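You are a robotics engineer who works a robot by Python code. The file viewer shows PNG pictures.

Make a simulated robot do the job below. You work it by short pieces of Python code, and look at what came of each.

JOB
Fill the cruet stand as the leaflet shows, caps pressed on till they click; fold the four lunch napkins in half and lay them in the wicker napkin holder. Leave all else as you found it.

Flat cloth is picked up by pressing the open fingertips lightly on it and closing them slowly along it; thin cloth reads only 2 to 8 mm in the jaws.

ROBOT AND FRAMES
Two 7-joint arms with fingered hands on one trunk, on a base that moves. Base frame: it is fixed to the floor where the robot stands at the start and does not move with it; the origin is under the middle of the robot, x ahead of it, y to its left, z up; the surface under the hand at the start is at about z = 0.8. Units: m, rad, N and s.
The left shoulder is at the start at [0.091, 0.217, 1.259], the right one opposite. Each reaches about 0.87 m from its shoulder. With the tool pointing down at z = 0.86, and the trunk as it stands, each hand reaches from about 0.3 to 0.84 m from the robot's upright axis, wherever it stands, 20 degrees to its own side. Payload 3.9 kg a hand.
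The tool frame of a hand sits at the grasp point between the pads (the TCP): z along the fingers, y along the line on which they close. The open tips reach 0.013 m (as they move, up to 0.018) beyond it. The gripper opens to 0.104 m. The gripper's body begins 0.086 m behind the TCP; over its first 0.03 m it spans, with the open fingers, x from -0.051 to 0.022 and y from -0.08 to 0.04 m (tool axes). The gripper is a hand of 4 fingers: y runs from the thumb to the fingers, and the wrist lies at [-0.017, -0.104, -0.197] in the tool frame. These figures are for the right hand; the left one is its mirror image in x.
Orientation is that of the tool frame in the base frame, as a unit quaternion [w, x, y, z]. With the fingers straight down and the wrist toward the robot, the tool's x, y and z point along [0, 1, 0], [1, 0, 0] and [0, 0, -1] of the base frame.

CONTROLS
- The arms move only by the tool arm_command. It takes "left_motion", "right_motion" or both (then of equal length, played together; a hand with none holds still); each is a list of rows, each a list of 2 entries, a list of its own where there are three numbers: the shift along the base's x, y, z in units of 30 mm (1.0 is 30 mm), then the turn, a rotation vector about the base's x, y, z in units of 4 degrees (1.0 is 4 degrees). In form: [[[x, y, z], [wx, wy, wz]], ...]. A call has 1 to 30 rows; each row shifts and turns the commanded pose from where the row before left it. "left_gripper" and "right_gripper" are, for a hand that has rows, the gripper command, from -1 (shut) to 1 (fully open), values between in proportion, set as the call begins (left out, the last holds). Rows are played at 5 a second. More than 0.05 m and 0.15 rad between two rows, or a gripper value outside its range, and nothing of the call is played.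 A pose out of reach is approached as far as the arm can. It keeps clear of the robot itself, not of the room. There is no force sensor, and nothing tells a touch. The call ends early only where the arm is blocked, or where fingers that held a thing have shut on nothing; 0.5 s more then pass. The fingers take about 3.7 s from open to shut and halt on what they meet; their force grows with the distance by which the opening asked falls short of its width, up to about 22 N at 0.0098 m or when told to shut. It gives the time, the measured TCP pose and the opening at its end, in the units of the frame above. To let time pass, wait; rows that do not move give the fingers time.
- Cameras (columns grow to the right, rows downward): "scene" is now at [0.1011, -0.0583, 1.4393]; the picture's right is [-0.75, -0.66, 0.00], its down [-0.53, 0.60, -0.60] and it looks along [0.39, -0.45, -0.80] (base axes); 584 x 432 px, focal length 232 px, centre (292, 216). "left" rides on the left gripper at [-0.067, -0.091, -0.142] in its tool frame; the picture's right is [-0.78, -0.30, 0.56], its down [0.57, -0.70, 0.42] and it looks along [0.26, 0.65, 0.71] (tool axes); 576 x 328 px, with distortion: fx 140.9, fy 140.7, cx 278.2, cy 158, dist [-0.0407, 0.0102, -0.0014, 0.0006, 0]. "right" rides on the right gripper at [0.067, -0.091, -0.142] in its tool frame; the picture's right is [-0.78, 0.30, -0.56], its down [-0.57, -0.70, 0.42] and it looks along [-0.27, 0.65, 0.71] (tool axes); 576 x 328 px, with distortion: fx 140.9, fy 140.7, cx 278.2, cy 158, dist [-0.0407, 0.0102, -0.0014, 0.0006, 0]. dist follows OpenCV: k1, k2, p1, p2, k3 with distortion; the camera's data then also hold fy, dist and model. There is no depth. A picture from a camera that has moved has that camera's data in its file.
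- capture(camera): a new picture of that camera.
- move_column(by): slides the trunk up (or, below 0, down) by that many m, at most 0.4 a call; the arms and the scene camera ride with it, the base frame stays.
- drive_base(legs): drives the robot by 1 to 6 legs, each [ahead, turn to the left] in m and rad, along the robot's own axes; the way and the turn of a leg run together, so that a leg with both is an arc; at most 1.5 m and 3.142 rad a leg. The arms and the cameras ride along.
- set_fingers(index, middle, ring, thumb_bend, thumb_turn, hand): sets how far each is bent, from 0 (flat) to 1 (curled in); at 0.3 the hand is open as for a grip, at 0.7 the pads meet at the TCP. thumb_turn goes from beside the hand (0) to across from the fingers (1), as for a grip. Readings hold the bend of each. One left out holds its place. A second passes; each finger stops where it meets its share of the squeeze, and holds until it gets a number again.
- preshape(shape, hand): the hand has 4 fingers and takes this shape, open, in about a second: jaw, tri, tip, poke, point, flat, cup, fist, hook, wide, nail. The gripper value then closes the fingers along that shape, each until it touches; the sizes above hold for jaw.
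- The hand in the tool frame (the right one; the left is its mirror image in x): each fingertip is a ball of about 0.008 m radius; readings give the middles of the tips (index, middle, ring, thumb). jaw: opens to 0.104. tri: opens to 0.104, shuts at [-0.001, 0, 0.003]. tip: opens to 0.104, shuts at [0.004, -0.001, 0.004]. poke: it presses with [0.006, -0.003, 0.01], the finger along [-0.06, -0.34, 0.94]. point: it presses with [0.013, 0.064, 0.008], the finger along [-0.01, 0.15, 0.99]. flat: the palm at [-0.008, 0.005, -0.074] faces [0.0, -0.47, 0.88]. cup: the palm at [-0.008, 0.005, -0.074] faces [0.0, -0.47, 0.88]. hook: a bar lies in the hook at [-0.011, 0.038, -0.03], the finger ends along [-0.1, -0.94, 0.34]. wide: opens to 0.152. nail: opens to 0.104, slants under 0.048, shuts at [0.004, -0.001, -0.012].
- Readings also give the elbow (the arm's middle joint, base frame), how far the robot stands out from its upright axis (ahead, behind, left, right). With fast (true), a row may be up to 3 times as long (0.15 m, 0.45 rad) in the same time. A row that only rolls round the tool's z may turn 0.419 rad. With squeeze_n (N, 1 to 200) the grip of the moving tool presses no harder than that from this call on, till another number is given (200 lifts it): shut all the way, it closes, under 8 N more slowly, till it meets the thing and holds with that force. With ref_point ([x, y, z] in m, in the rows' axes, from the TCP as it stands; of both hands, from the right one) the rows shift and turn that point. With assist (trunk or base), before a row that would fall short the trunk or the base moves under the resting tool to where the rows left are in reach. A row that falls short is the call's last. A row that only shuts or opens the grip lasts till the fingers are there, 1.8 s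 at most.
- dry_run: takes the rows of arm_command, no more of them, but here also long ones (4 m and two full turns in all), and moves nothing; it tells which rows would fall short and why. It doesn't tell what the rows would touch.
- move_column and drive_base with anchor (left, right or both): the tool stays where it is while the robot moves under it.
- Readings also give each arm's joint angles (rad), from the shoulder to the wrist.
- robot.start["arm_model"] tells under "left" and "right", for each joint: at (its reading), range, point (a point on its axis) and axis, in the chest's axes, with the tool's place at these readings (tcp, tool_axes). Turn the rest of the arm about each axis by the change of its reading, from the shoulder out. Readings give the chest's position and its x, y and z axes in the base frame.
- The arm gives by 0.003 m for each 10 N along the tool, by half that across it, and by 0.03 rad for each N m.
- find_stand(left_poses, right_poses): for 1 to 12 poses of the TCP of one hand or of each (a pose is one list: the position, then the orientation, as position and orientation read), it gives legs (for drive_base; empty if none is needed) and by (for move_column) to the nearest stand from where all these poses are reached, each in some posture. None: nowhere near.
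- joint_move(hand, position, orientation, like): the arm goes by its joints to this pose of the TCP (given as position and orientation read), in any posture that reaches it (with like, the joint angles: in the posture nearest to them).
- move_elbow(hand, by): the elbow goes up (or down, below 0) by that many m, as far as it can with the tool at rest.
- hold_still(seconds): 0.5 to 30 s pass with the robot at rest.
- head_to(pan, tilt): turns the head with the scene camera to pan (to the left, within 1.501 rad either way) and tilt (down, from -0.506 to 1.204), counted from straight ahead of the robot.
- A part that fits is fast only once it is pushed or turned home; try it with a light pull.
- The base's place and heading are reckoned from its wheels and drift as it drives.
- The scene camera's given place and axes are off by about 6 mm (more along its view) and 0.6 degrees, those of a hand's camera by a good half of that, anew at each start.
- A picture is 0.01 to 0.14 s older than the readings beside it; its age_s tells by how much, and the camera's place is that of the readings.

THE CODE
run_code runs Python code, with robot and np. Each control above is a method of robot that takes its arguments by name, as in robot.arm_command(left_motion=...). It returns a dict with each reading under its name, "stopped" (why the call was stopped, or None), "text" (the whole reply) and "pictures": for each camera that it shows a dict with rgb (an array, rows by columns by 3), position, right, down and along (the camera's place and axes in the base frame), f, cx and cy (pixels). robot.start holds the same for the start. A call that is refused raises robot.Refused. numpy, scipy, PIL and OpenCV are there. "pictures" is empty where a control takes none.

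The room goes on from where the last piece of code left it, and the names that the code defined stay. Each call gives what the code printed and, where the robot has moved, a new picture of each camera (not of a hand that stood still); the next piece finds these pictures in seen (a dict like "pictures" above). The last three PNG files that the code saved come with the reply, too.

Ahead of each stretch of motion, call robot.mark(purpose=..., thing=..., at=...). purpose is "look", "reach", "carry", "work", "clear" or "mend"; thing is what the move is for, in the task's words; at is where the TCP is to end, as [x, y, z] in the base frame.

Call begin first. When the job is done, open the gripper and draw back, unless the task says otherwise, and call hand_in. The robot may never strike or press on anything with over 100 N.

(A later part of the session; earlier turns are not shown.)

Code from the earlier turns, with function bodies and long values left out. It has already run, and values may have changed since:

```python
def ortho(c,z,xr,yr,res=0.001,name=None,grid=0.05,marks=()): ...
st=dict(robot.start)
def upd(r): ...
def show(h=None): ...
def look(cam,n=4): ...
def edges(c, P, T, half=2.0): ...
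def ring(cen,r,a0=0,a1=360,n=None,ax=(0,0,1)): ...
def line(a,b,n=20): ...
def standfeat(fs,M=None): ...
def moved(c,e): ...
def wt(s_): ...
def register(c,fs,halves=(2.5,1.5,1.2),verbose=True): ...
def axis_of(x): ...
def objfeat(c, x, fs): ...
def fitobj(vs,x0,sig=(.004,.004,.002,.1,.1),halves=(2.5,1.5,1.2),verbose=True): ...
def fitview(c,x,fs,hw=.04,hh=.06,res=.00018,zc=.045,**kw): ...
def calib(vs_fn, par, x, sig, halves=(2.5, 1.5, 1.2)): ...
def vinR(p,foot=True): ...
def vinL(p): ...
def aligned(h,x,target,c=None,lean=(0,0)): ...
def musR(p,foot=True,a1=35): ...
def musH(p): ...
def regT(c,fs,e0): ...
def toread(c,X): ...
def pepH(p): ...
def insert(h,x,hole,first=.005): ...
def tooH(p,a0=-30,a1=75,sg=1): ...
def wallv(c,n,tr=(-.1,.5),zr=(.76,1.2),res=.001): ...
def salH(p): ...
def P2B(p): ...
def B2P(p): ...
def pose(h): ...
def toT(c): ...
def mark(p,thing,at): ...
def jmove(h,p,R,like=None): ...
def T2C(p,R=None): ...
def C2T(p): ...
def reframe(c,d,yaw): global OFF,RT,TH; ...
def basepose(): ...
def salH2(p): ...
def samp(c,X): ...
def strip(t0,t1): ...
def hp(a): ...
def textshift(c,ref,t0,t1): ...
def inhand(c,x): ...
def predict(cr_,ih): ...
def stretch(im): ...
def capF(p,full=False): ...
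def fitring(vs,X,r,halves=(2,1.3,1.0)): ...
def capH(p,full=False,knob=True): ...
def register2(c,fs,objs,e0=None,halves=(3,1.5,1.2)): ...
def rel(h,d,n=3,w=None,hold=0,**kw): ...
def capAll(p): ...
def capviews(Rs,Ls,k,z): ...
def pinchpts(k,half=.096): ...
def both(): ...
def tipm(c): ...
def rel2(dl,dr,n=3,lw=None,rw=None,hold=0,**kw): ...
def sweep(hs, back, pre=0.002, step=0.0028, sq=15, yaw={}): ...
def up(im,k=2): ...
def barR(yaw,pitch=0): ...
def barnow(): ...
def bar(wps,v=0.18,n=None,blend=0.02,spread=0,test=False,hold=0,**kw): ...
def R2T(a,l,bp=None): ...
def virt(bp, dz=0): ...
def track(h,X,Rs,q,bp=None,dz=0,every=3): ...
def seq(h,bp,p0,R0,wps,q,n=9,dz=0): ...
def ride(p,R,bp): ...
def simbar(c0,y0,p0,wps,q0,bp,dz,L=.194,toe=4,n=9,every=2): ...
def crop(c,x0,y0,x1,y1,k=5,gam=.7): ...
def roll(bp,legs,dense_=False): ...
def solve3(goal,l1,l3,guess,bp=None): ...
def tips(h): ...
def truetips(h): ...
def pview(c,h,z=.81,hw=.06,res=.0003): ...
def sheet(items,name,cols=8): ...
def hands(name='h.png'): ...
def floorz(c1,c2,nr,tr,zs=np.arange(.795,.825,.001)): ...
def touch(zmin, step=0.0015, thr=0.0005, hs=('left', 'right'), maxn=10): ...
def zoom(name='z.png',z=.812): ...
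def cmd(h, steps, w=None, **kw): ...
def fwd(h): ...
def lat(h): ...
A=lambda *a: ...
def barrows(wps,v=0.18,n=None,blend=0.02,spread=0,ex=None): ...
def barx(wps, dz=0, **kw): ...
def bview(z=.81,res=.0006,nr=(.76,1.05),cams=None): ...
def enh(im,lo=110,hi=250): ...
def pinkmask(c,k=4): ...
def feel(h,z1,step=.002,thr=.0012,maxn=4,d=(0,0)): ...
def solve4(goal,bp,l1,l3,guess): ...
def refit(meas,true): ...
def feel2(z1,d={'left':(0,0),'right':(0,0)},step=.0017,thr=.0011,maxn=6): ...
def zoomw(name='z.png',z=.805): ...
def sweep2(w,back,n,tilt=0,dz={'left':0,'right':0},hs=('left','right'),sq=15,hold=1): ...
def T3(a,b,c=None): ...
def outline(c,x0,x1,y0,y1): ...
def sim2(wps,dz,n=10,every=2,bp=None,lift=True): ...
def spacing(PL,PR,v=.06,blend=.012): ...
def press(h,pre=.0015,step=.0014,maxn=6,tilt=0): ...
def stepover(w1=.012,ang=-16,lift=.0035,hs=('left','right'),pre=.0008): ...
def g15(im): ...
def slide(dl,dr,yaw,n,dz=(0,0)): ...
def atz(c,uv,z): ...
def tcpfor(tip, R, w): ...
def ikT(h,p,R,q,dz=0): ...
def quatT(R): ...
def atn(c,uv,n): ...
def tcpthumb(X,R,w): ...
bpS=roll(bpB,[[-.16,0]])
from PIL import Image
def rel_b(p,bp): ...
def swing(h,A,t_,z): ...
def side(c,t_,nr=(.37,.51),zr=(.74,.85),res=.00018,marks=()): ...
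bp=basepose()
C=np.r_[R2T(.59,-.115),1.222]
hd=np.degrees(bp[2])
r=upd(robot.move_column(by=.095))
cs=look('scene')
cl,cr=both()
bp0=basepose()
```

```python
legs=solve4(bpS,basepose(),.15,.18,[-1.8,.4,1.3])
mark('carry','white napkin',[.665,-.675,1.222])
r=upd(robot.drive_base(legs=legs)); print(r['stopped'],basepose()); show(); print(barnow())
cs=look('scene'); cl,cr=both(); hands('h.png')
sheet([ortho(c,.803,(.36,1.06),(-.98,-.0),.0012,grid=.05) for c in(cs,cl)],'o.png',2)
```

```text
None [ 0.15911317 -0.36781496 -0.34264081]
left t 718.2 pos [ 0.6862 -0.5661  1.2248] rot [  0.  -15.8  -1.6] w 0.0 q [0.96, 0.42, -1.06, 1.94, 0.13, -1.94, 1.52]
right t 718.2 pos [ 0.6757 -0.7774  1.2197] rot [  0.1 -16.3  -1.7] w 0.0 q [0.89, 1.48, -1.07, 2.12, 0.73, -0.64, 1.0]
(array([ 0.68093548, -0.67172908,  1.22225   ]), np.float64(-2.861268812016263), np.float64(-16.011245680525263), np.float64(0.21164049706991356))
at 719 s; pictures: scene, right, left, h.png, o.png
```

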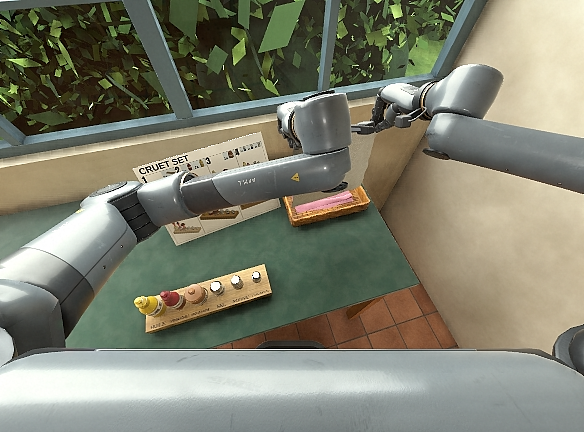

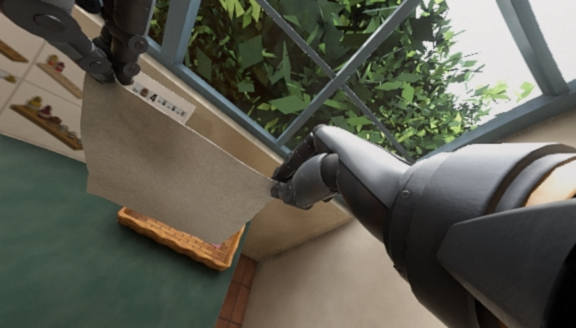

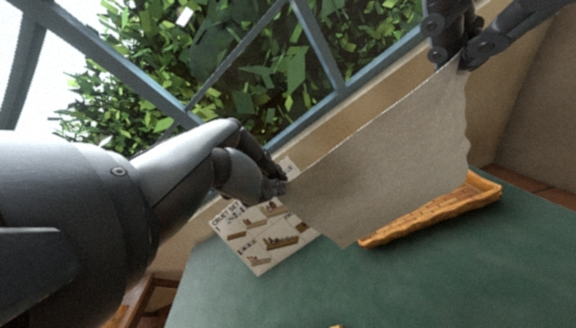

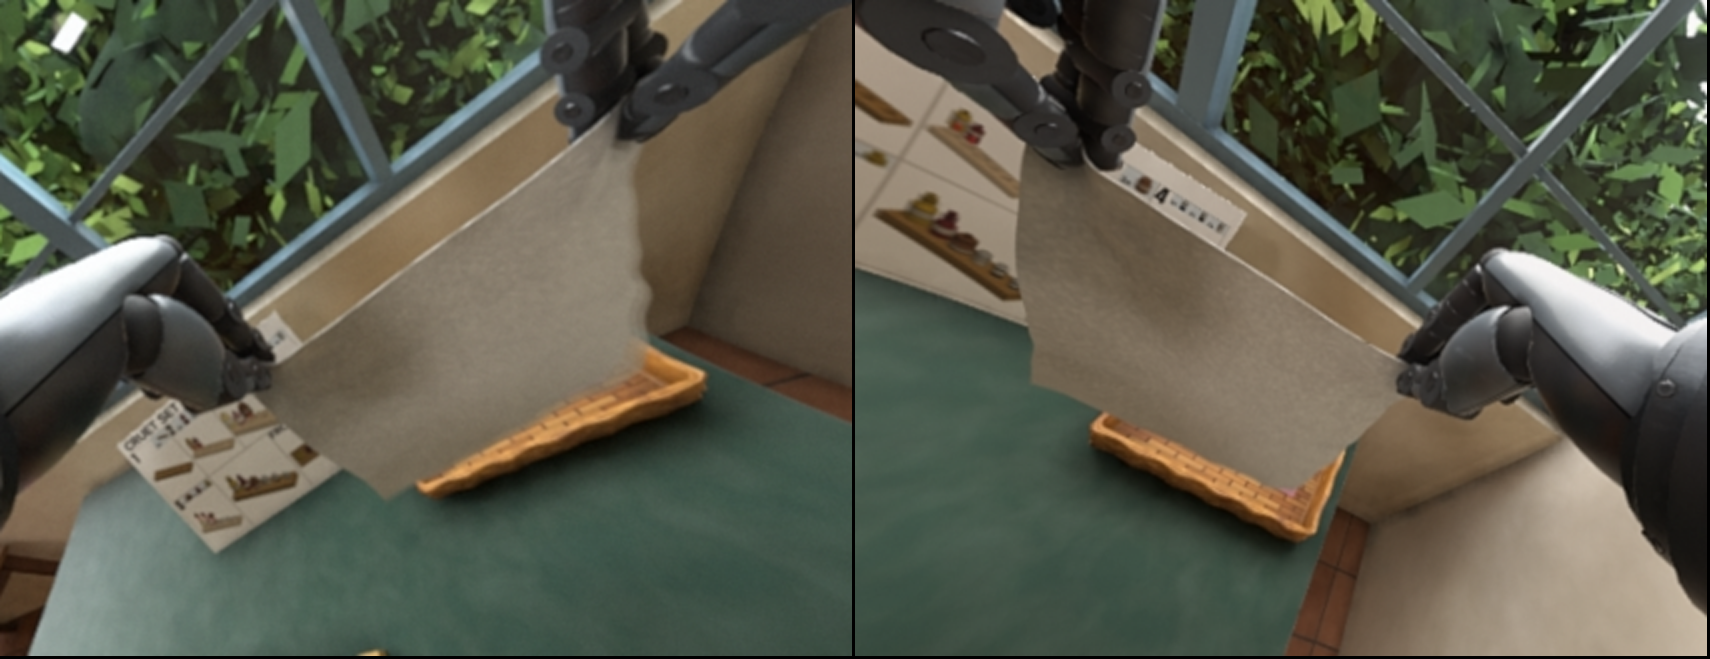

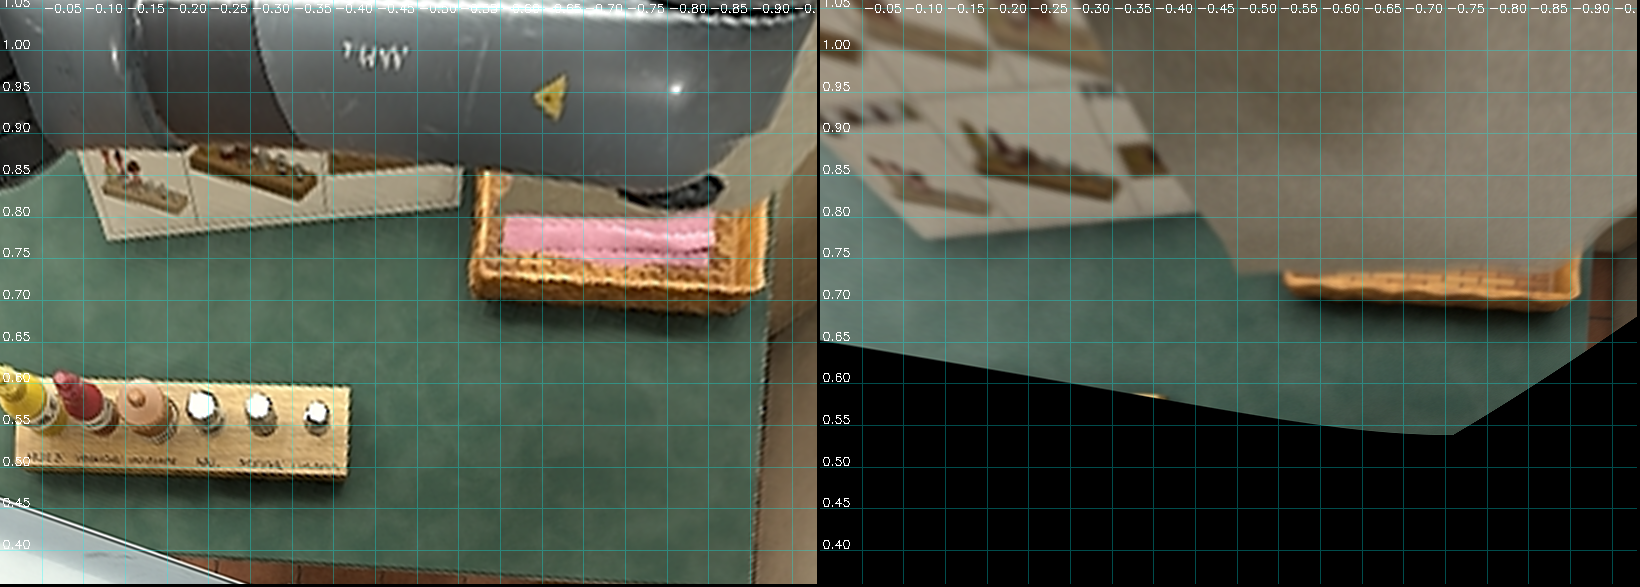

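```python
refit([(.772,-.127),(.814,-.553)],[(.783,-.125),(.836,-.544)])
cs=look('scene'); cl,cr=both(); print(basepose(),barnow())
sheet([crop(cl,320,150,510,260,4,1),crop(cr,70,170,260,280,4,1)],'h.png',2)
sheet([ortho(cs,z,(.66,.90),(-.94,-.50),.0006,grid=.05) for z in(.815,.85)],'o.png',2)
```

```text
shift [0.0165 0.0055] yaw 1.58 res [[-0.0004, 0.0028], [0.0004, -0.0028]]
[ 0.1766199  -0.37976545 -0.31509134] (array([ 0.70661581, -0.66919013,  1.22225   ]), np.float64(-1.28280050954391), np.float64(-16.011245680525267), np.float64(0.2116404970699134))
at 720 s; pictures: h.png, o.png
```

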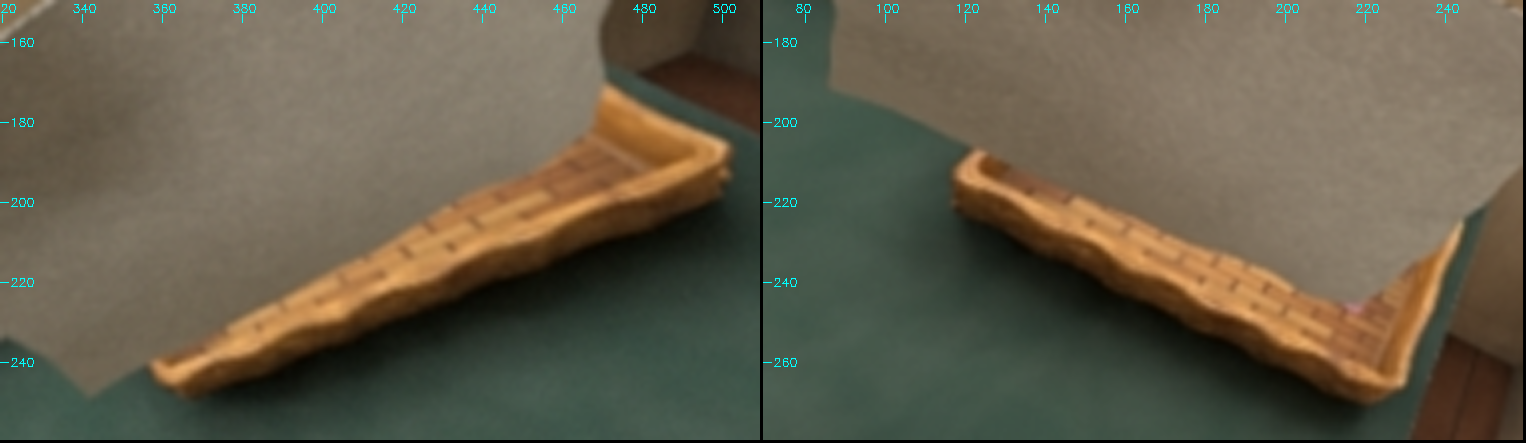

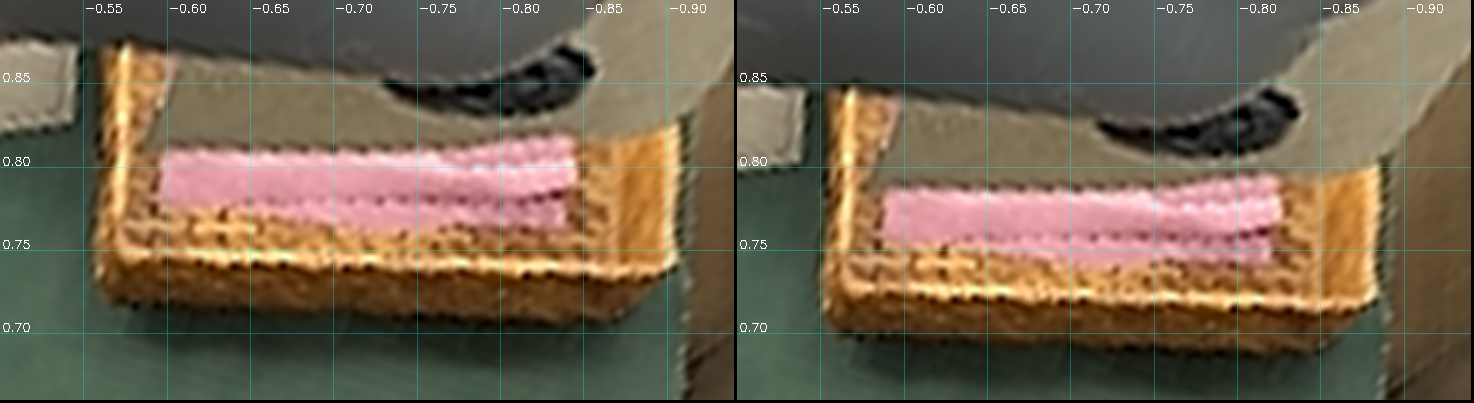

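```python
refit([(.770,-.595),(.761,-.835)],[(.755,-.597),(.739,-.836)])
cs=look('scene'); cl,cr=both(); print(basepose(),barnow())
BL=T3((342,249),(86,191)); BR=T3((468,182.5),(218,245))
RL=T3((362,245),(120,211)); RR_=T3((499,187),(228,264))
for h in('left','right'): print(pose(h)[0])
print(st['chest position'])
```

```text
shift [-0.0185 -0.0015] yaw -1.68 res [[0.0, 0.0003], [-0.0, -0.0003]]
[ 0.16821597 -0.3641209  -0.34445477] (array([ 0.68948613, -0.66898108,  1.22225   ]), np.float64(-2.96520098969302), np.float64(-16.011245680525267), np.float64(0.2116404970699134))
[ 0.6838 -0.5411  0.979 ] [[np.float64(0.3), np.float64(0.7)], [np.float64(1.1), np.float64(-0.7)]]
[ 0.6886 -0.7949  0.9796] [[np.float64(0.5), np.float64(0.4)], [np.float64(0.2), np.float64(-0.4)]]
[ 0.7148 -0.5665  0.8538] [[np.float64(-0.2), np.float64(-0.5)], [np.float64(-0.6), np.float64(0.4)]]
[ 0.7004 -0.8767  0.8527] [[np.float64(0.7), np.float64(0.5)], [np.float64(0.2), np.float64(-0.4)]]
[ 0.69495856 -0.5633332   1.2248    ]
[ 0.6840137  -0.77462897  1.2197    ]
[0.0028, -0.4003, 1.4007]
at 720 s; pictures: none, as the robot has not moved
```

```python
q0={h:np.array(st[h+'_joint angles']) for h in('left','right')}
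bp=basepose()
W=[([.675,-.72,1.03],-3,-16),([.865,-.727,1.03],-3,-16),([.885,-.729,.935],-3,-18),([.83,-.727,.895],-3,-20),([.775,-.724,.85],-3,-22)]
for l,dz in((0,-.16),(0,-.2),(.08,-.16)):
    print('---',l,dz)
    b=roll(bp,[[l,0]]); c0=np.r_[barnow()[0][:2]+b[:2]-bp[:2],1.222+dz]
    simbar(c0,-3,-16,W,q0,b,dz,L=.212,toe=0,n=17,every=2)
```

```text
--- 0 -0.16
l 0 tcp [ 0.695 -0.563  1.062] e0.000 elb [ 0.58 -0.21  1.1 ] wr [ 0.54 -0.54  1.22] q [ 0.95  0.43 -1.06  1.95  0.12 -1.91  1.51] mg0.10
l 2 tcp [ 0.681 -0.613  1.03 ] e0.000 elb [ 0.57 -0.25  1.1 ] wr [ 0.53 -0.59  1.19] q [ 0.99  0.29 -1.15  1.77  0.09 -1.87  1.58] mg0.14
l 4 tcp [ 0.741 -0.616  1.03 ] e0.000 elb [ 0.57 -0.25  1.11] wr [ 0.59 -0.59  1.19] q [ 1.03  0.32 -1.11  1.63  0.14 -1.72  1.53] mg0.29
l 6 tcp [ 0.802 -0.619  1.03 ] e0.000 elb [ 0.58 -0.26  1.13] wr [ 0.65 -0.59  1.19] q [ 1.09  0.33 -1.08  1.45  0.19 -1.57  1.48] mg0.44
l 8 tcp [ 0.863 -0.621  1.03 ] e0.000 elb [ 0.58 -0.27  1.15] wr [ 0.71 -0.6   1.19] q [ 1.16  0.31 -1.08  1.22  0.24 -1.4   1.42] mg0.61
l 10 tcp [ 0.881 -0.622  0.978] e0.000 elb [ 0.58 -0.28  1.14] wr [ 0.72 -0.6   1.14] q [ 1.14  0.25 -1.14  1.06  0.19 -1.25  1.48] mg0.66
l 12 tcp [ 0.877 -0.623  0.925] e0.000 elb [ 0.56 -0.29  1.12] wr [ 0.72 -0.6   1.08] q [ 1.08  0.21 -1.21  0.97  0.11 -1.17  1.57] mg0.61
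l 14 tcp [ 0.828 -0.621  0.889] e0.000 elb [ 0.55 -0.27  1.09] wr [ 0.66 -0.6   1.04] q [ 0.98  0.23 -1.27  1.1  -0.01 -1.25  1.69] mg0.63
l 16 tcp [ 0.781 -0.618  0.85 ] e0.000 elb [ 0.54 -0.26  1.06] wr [ 0.61 -0.59  0.99] q [ 0.89  0.21 -1.35  1.16 -0.12 -1.31  1.79] mg0.61
r 0 tcp [ 0.684 -0.775  1.062] e0.000 elb [ 0.2  -0.89  1.25] wr [ 0.53 -0.78  1.22] q [ 0.9   1.47 -1.07  2.12  0.72 -0.68  1.02] mg0.39
r 2 tcp [ 0.67  -0.825  1.03 ] e0.000 elb [ 0.17 -0.89  1.26] wr [ 0.51 -0.83  1.19] q [ 0.82  1.53 -1.09  2.05  0.72 -0.51  0.97] mg0.46
r 4 tcp [ 0.73  -0.828  1.03 ] e0.000 elb [ 0.23 -0.89  1.23] wr [ 0.57 -0.84  1.19] q [ 0.95  1.34 -1.14  1.84  0.82 -0.56  0.84] mg0.67
r 6 tcp [ 0.791 -0.83   1.03 ] e0.000 elb [ 0.29 -0.87  1.22] wr [ 0.64 -0.84  1.19] q [ 1.07  1.14 -1.18  1.59  0.92 -0.57  0.72] mg0.92
r 8 tcp [ 0.852 -0.833  1.03 ] e0.000 elb [ 0.35 -0.84  1.22] wr [ 0.7  -0.84  1.19] q [ 1.19  0.93 -1.22  1.28  1.06 -0.56  0.55] mg1.23
r 10 tcp [ 0.87  -0.834  0.978] e0.000 elb [ 0.37 -0.81  1.19] wr [ 0.71 -0.84  1.14] q [ 1.15  0.8  -1.25  1.1   1.04 -0.45  0.51] mg1.06
r 12 tcp [ 0.866 -0.834  0.925] e0.000 elb [ 0.36 -0.8   1.16] wr [ 0.7  -0.84  1.08] q [ 1.05  0.74 -1.23  1.02  0.91 -0.34  0.56] mg0.99
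r 14 tcp [ 0.817 -0.832  0.889] e0.000 elb [ 0.31 -0.82  1.12] wr [ 0.65 -0.84  1.04] q [ 0.81  0.81 -1.05  1.22  0.57 -0.33  0.72] mg1.18
r 16 tcp [ 0.769 -0.83   0.85 ] e0.000 elb [ 0.26 -0.82  1.08] wr [ 0.6  -0.84  0.99] q [ 0.57  0.81 -0.89  1.32  0.33 -0.3   0.78] mg1.19
--- 0 -0.2
l 0 tcp [ 0.695 -0.563  1.022] e0.000 elb [ 0.58 -0.21  1.06] wr [ 0.54 -0.54  1.18] q [ 0.95  0.43 -1.06  1.95  0.12 -1.91  1.51] mg0.10
l 2 tcp [ 0.687 -0.614  1.03 ] e0.000 elb [ 0.57 -0.26  1.08] wr [ 0.53 -0.59  1.19] q [ 1.05  0.29 -1.09  1.79  0.14 -1.91  1.54] mg0.10
l 4 tcp [ 0.747 -0.617  1.03 ] e0.000 elb [ 0.58 -0.26  1.09] wr [ 0.59 -0.59  1.19] q [ 1.09  0.33 -1.05  1.64  0.18 -1.76  1.48] mg0.24
l 6 tcp [ 0.807 -0.619  1.03 ] e0.000 elb [ 0.59 -0.26  1.11] wr [ 0.65 -0.59  1.19] q [ 1.14  0.34 -1.03  1.46  0.23 -1.61  1.42] mg0.40
l 8 tcp [ 0.867 -0.621  1.03 ] e0.000 elb [ 0.59 -0.28  1.12] wr [ 0.71 -0.6   1.19] q [ 1.21  0.31 -1.02  1.23  0.28 -1.44  1.36] mg0.57
l 10 tcp [ 0.882 -0.622  0.975] e0.000 elb [ 0.58 -0.28  1.11] wr [ 0.73 -0.6   1.13] q [ 1.17  0.28 -1.09  1.11  0.22 -1.31  1.42] mg0.68
l 12 tcp [ 0.875 -0.623  0.924] e0.000 elb [ 0.57 -0.28  1.09] wr [ 0.71 -0.6   1.08] q [ 1.1   0.25 -1.16  1.07  0.14 -1.25  1.51] mg0.65
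l 14 tcp [ 0.827 -0.621  0.888] e0.000 elb [ 0.56 -0.26  1.06] wr [ 0.66 -0.6   1.04] q [ 1.    0.26 -1.22  1.21  0.02 -1.33  1.62] mg0.66
l 16 tcp [ 0.781 -0.618  0.85 ] e0.000 elb [ 0.55 -0.25  1.03] wr [ 0.61 -0.59  0.99] q [ 0.91  0.25 -1.29  1.28 -0.09 -1.39  1.72] mg0.62
r 0 tcp [ 0.684 -0.775  1.022] e0.000 elb [ 0.2  -0.89  1.21] wr [ 0.53 -0.78  1.18] q [ 0.9   1.47 -1.07  2.12  0.72 -0.68  1.02] mg0.39
r 2 tcp [ 0.676 -0.826  1.03 ] e0.000 elb [ 0.18 -0.89  1.23] wr [ 0.52 -0.83  1.19] q [ 0.91  1.56 -1.08  2.07  0.88 -0.56  0.87] mg0.45
r 4 tcp [ 0.736 -0.828  1.03 ] e0.000 elb [ 0.23 -0.89  1.21] wr [ 0.58 -0.84  1.19] q [ 1.02  1.36 -1.11  1.85  0.94 -0.62  0.77] mg0.66
r 6 tcp [ 0.796 -0.831  1.03 ] e0.000 elb [ 0.29 -0.87  1.2 ] wr [ 0.64 -0.84  1.19] q [ 1.13  1.16 -1.15  1.6   1.02 -0.64  0.65] mg0.91
r 8 tcp [ 0.856 -0.833  1.03 ] e0.000 elb [ 0.35 -0.84  1.19] wr [ 0.7  -0.84  1.19] q [ 1.24  0.94 -1.18  1.28  1.13 -0.63  0.49] mg1.23
r 10 tcp [ 0.871 -0.834  0.975] e0.000 elb [ 0.36 -0.82  1.16] wr [ 0.71 -0.84  1.13] q [ 1.18  0.84 -1.21  1.15  1.07 -0.52  0.49] mg1.12
r 12 tcp [ 0.864 -0.834  0.924] e0.000 elb [ 0.36 -0.82  1.13] wr [ 0.7  -0.84  1.08] q [ 1.08  0.8  -1.2   1.13  0.93 -0.42  0.56] mg1.09
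r 14 tcp [ 0.816 -0.832  0.888] e0.000 elb [ 0.3  -0.84  1.1 ] wr [ 0.65 -0.84  1.04] q [ 0.85  0.89 -1.07  1.32  0.62 -0.4   0.74] mg1.19
r 16 tcp [ 0.769 -0.83   0.85 ] e0.000 elb [ 0.26 -0.84  1.06] wr [ 0.6  -0.84  0.99] q [ 0.62  0.91 -0.93  1.44  0.39 -0.36  0.82] mg1.08
--- 0.08 -0.16
l 0 tcp [ 0.77  -0.59   1.062] e0.000 elb [ 0.65 -0.24  1.1 ] wr [ 0.62 -0.57  1.22] q [ 0.95  0.43 -1.06  1.95  0.12 -1.91  1.51] mg0.10
l 2 tcp [ 0.71  -0.606  1.041] e0.000 elb [ 0.65 -0.26  1.11] wr [ 0.56 -0.58  1.2 ] q [ 1.    0.39 -1.22  2.01  0.15 -2.01  1.69] mg0.00
l 4 tcp [ 0.713 -0.615  1.03 ] e0.000 elb [ 0.68 -0.26  1.17] wr [ 0.56 -0.59  1.19] q [ 1.22  0.47 -1.39  2.01  0.39 -1.92  1.92] mg0.08
l 6 tcp [ 0.779 -0.618  1.03 ] e0.000 elb [ 0.68 -0.25  1.18] wr [ 0.63 -0.59  1.19] q [ 1.24  0.54 -1.37  1.88  0.41 -1.76  1.83] mg0.25
l 8 tcp [ 0.844 -0.62   1.03 ] e0.000 elb [ 0.69 -0.25  1.19] wr [ 0.69 -0.6   1.19] q [ 1.27  0.56 -1.36  1.71  0.43 -1.59  1.75] mg0.42
l 10 tcp [ 0.879 -0.622  0.991] e0.000 elb [ 0.68 -0.25  1.18] wr [ 0.72 -0.6   1.15] q [ 1.24  0.52 -1.41  1.56  0.38 -1.46  1.75] mg0.55
l 12 tcp [ 0.884 -0.623  0.93 ] e0.000 elb [ 0.67 -0.26  1.15] wr [ 0.72 -0.6   1.08] q [ 1.18  0.46 -1.5   1.44  0.28 -1.37  1.83] mg0.64
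l 14 tcp [ 0.831 -0.621  0.892] e0.000 elb [ 0.66 -0.26  1.13] wr [ 0.67 -0.6   1.04] q [ 1.1   0.43 -1.57  1.51  0.17 -1.46  1.95] mg0.55
l 16 tcp [ 0.781 -0.618  0.85 ] e0.000 elb [ 0.65 -0.26  1.1 ] wr [ 0.61 -0.59  0.99] q [ 1.03  0.37 -1.66  1.53  0.06 -1.54  2.06] mg0.47
r 0 tcp [ 0.759 -0.802  1.062] e0.000 elb [ 0.27 -0.92  1.25] wr [ 0.6  -0.81  1.22] q [ 0.9   1.47 -1.07  2.12  0.72 -0.68  1.02] mg0.39
r 2 tcp [ 0.699 -0.818  1.041] e0.000 elb [ 0.21 -0.91  1.28] wr [ 0.54 -0.83  1.2 ] q [ 0.73  1.68 -1.05  2.26  0.57 -0.52  1.15] mg0.26
r 4 tcp [ 0.702 -0.827  1.03 ] e0.000 elb [ 0.22 -0.91  1.28] wr [ 0.55 -0.84  1.19] q [ 0.73  1.67 -1.07  2.22  0.55 -0.49  1.15] mg0.30
r 6 tcp [ 0.768 -0.829  1.03 ] e0.000 elb [ 0.27 -0.92  1.24] wr [ 0.61 -0.84  1.19] q [ 0.89  1.44 -1.13  2.02  0.68 -0.57  1.  ] mg0.50
r 8 tcp [ 0.833 -0.832  1.03 ] e0.000 elb [ 0.33 -0.91  1.23] wr [ 0.68 -0.84  1.19] q [ 1.02  1.24 -1.18  1.78  0.78 -0.6   0.88] mg0.74
r 10 tcp [ 0.868 -0.834  0.991] e0.000 elb [ 0.37 -0.89  1.2 ] wr [ 0.71 -0.84  1.15] q [ 1.    1.08 -1.2   1.59  0.72 -0.54  0.87] mg0.93
r 12 tcp [ 0.873 -0.835  0.93 ] e0.000 elb [ 0.37 -0.88  1.16] wr [ 0.71 -0.84  1.08] q [ 0.88  0.97 -1.17  1.45  0.54 -0.44  0.92] mg1.06
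r 14 tcp [ 0.82  -0.833  0.892] e0.000 elb [ 0.32 -0.88  1.12] wr [ 0.65 -0.84  1.04] q [ 0.62  1.01 -1.02  1.57  0.27 -0.4   1.03] mg0.94
r 16 tcp [ 0.769 -0.83   0.85 ] e0.000 elb [ 0.26 -0.87  1.08] wr [ 0.6  -0.84  0.99] q [ 0.35  0.97 -0.85  1.62  0.02 -0.34  1.08] mg0.89
at 720 s; pictures: none, as the robot has not moved
```

```python
mark('carry','white napkin',[.84,-.726,1.03])
r=upd(robot.move_column(by=-.16)); print(r['stopped'],barnow())
bar([([.685,-.718,1.056],-3,-16),([.75,-.722,1.045],-3,-16),([.80,-.724,1.03],-3,-16),([.84,-.726,1.03],-3,-16)],v=.08,blend=.02)
print(B2P(st['left_elbow']),B2P(st['right_elbow']))
cs=look('scene'); cl,cr=both(); hands('h.png'); bview(.84,nr=(.66,.98))
```

```text
None (array([ 0.68884681, -0.66877186,  1.06305   ]), np.float64(-3.0025596198454956), np.float64(-16.1373018847587), np.float64(0.21094120033791428))
left t 726.0 pos [ 0.8455 -0.6206  1.0322] rot [  0.1 -15.7  -1.7] w 0.0 q [1.16, 0.3, -1.07, 1.26, 0.23, -1.47, 1.44]
right t 726.0 pos [ 0.8349 -0.8314  1.0268] rot [  0.  -16.2  -1.8] w 0.0 q [1.15, 1.0, -1.2, 1.37, 1.05, -0.55, 0.56]
bar (array([ 0.840205  , -0.72602762,  1.0295    ]), np.float64(-2.880850673392767), np.float64(-15.934172935550857), np.float64(0.21115494311050376))
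[ 0.58223569 -0.27247022  1.1461    ] [ 0.32804378 -0.84671999  1.216     ]
at 727 s; pictures: scene, right, left, h.png, o.png
```

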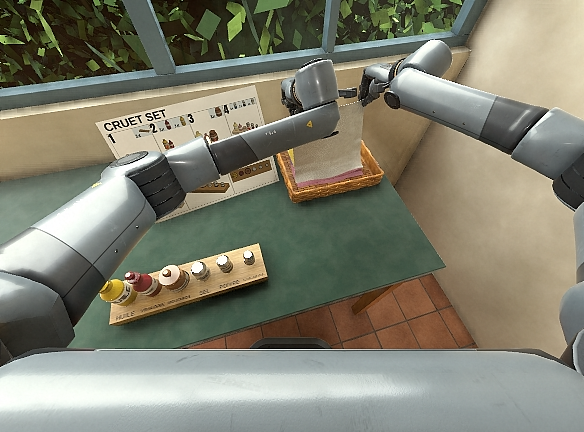

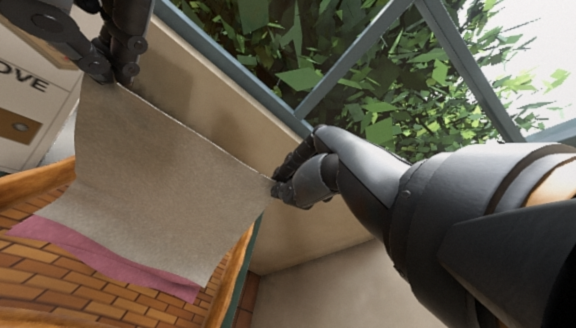

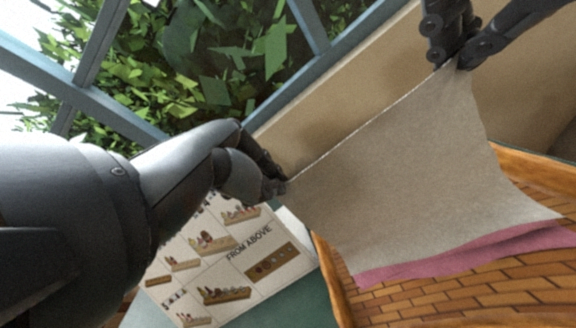

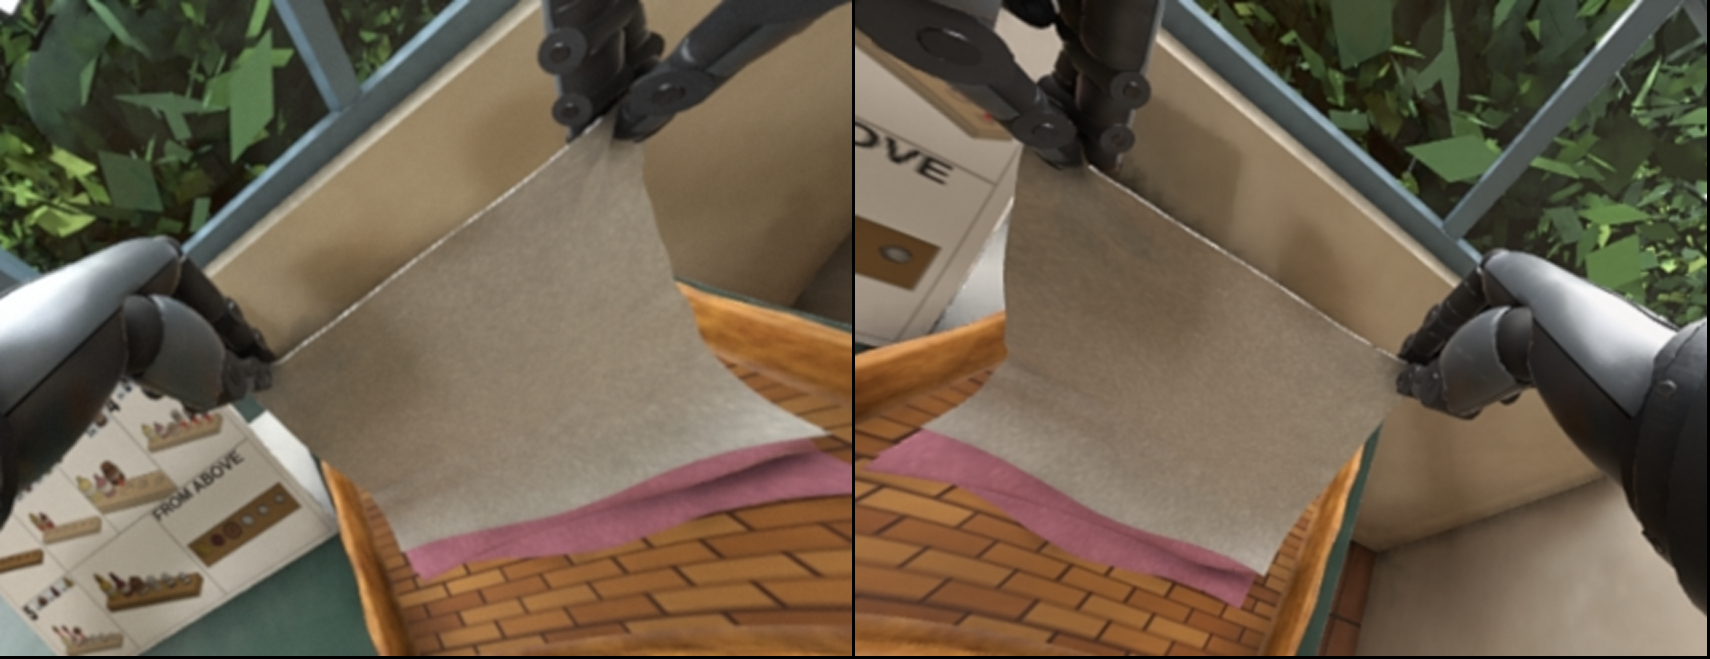

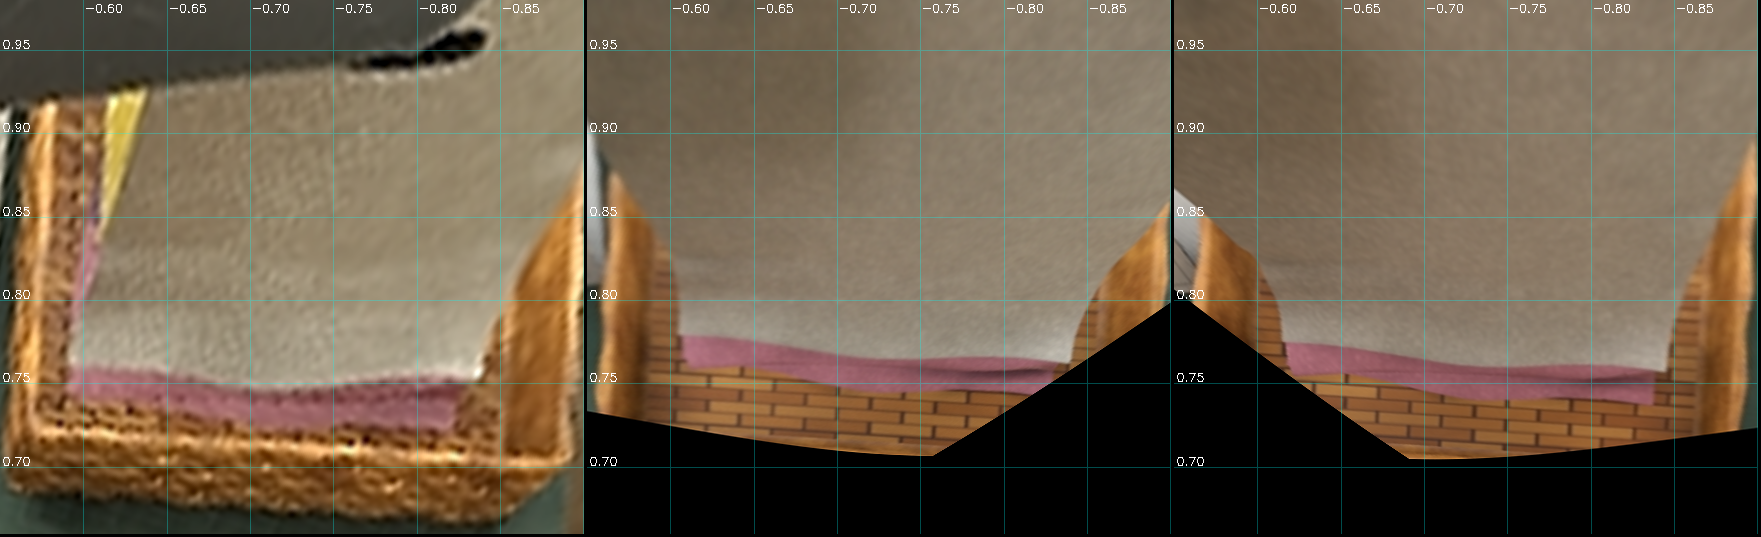

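```python
WLc=T3((351.5,275),(32.5,214.5)); WRc=T3((564,217.5),(206,287))
mark('work','white napkin',[.808,-.726,.862])
bar([([.893,-.729,.945],-4,-17),([.883,-.729,.922],-4,-19),([.846,-.728,.897],-4,-21),([.808,-.726,.862],-4,-23)],v=.055,blend=.015)
print(B2P(st['left_elbow']),B2P(st['right_elbow']))
cs=look('scene'); cl,cr=both(); hands('h.png')
sheet([ortho(c,z,(.72,.95),(-.90,-.57),.0006,grid=.05) for z in (.822,.865) for c in (cs,cl,cr)],'o.png',3)
Image.fromarray(crop(cs,265,125,400,215,8,1.0)).save('s.png')
```

```text
[ 0.7863 -0.5948  0.7949] [[np.float64(0.6), np.float64(1.4)], [np.float64(3.0), np.float64(-1.5)]]
[ 0.7663 -0.8586  0.7993] [[np.float64(1.6), np.float64(0.9)], [np.float64(0.3), np.float64(-0.6)]]
left t 732.1 pos [ 0.8147 -0.6208  0.864 ] rot [ -0.4 -22.8  -2.9] w 0.0 q [0.93, 0.19, -1.31, 1.06, -0.11, -1.24, 1.76]
right t 732.1 pos [ 0.8006 -0.8312  0.8592] rot [ -0.5 -23.   -2.8] w 0.0 q [0.66, 0.76, -0.93, 1.21, 0.41, -0.27, 0.73]
bar (array([ 0.80765809, -0.72599328,  0.8616    ]), np.float64(-3.8530329193516035), np.float64(-22.897801170618624), np.float64(0.2109586215351248))
[ 0.54033403 -0.27143528  1.075     ] [ 0.28846352 -0.81163419  1.0838    ]
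at 732 s; pictures: scene, right, left, h.png, o.png, s.png
```

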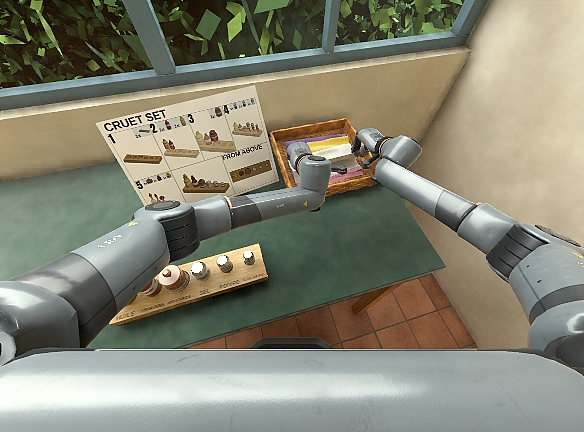

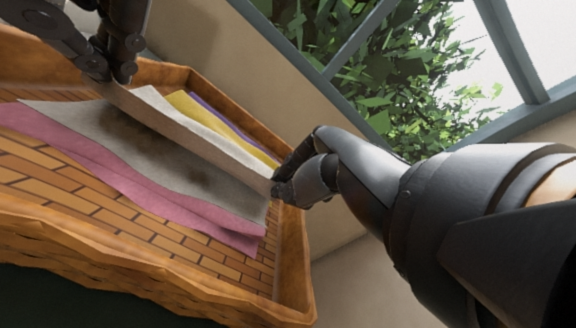

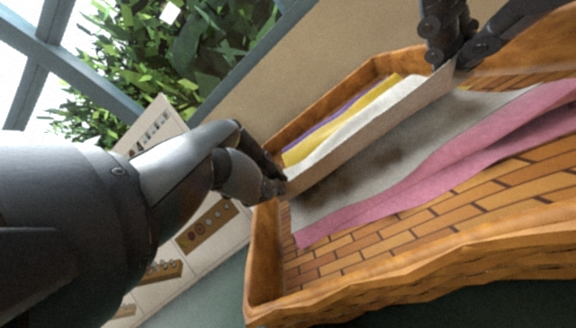

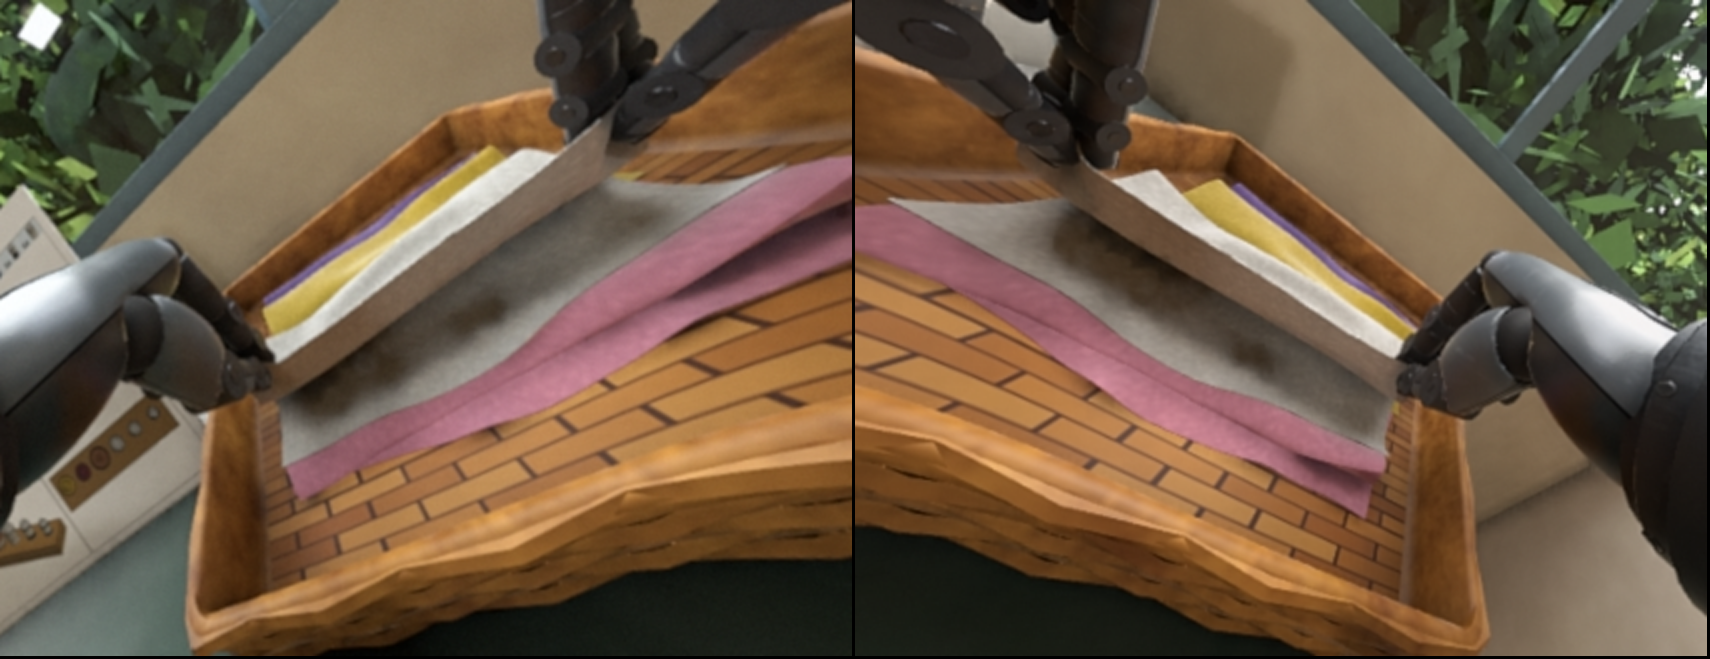

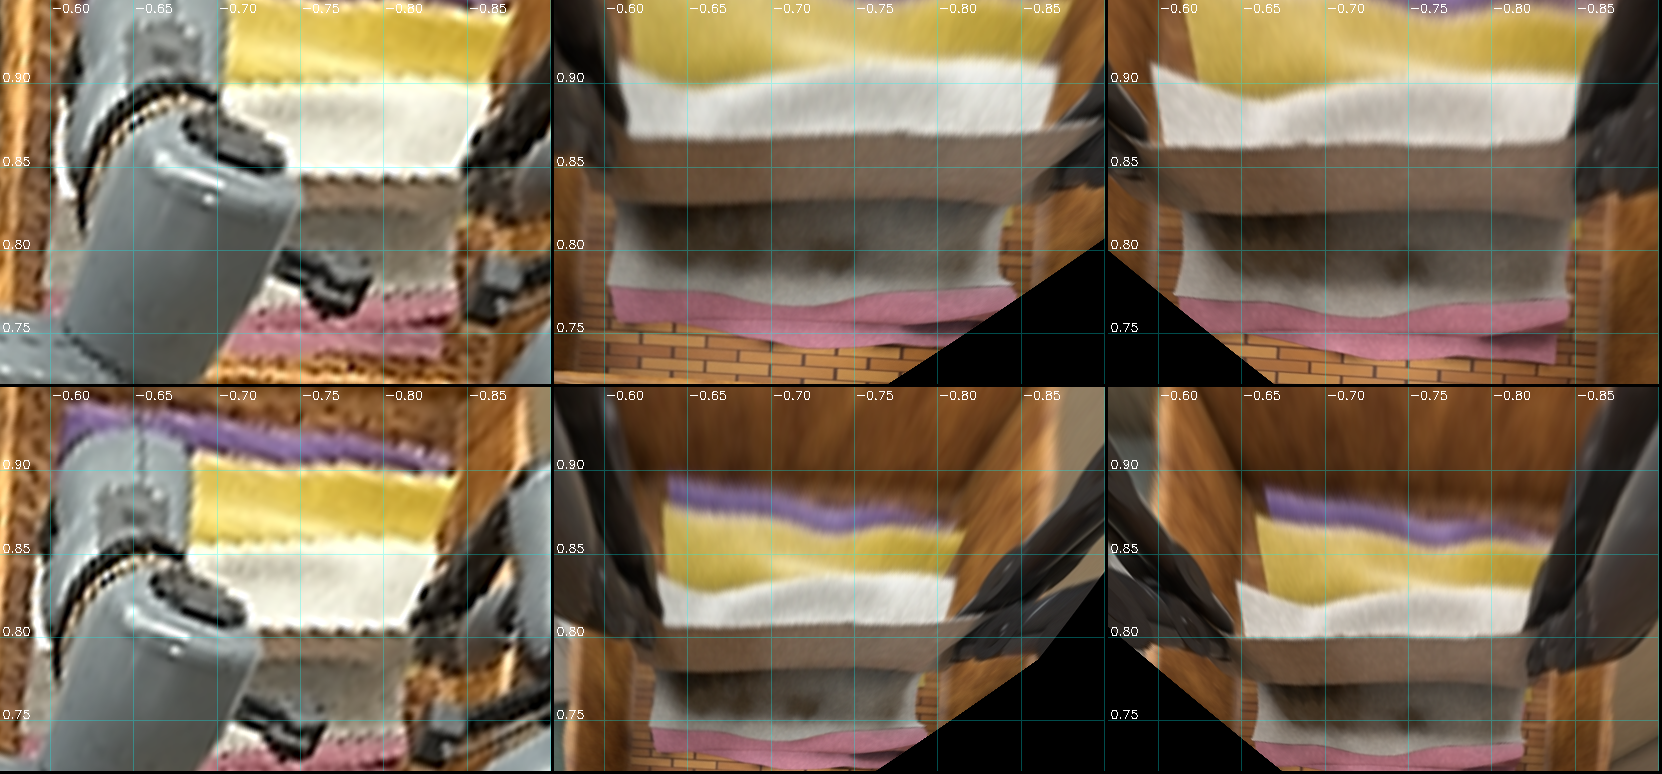

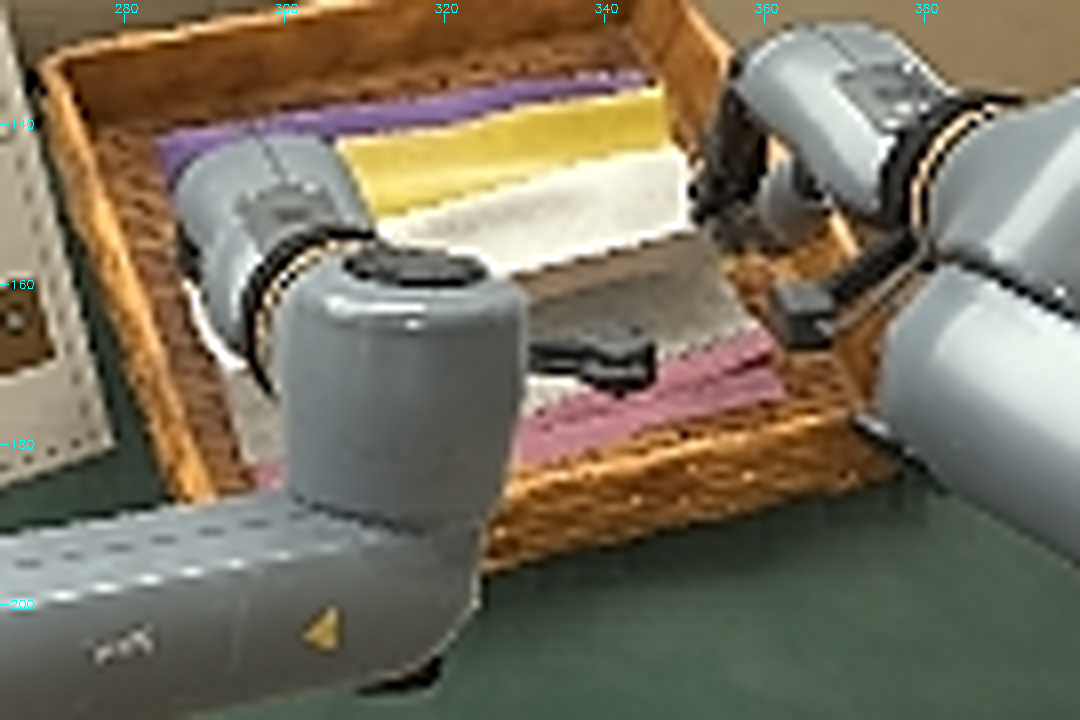

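```python
mark('work','white napkin',[.787,-.7245,.846])
bar([([.787,-.7245,.846],-2.5,-23)],v=.03)
cs=look('scene'); cl,cr=both(); hands('h.png')
sheet([ortho(c,z,(.72,.95),(-.90,-.57),.0006,grid=.05) for z in (.818,.85) for c in (cs,cl,cr)],'o.png',3)
sheet([crop(cl,400,0,576,130,5,1.0),crop(cr,0,0,176,130,5,1.0)],'z2.png',2)
```

```text
left t 733.6 pos [ 0.7912 -0.6193  0.8486] rot [ -0.3 -22.8  -1.6] w 0.0 q [0.9, 0.18, -1.34, 1.09, -0.13, -1.3, 1.81]
right t 733.6 pos [ 0.7823 -0.8294  0.8438] rot [ -0.3 -23.3  -1.4] w 0.0 q [0.6, 0.77, -0.9, 1.24, 0.37, -0.23, 0.73]
bar (array([ 0.78673967, -0.72431329,  0.8462    ]), np.float64(-2.442875414471496), np.float64(-23.078162461390807), np.float64(0.21033670625927384))
at 734 s; pictures: scene, right, left, h.png, o.png, z2.png
```

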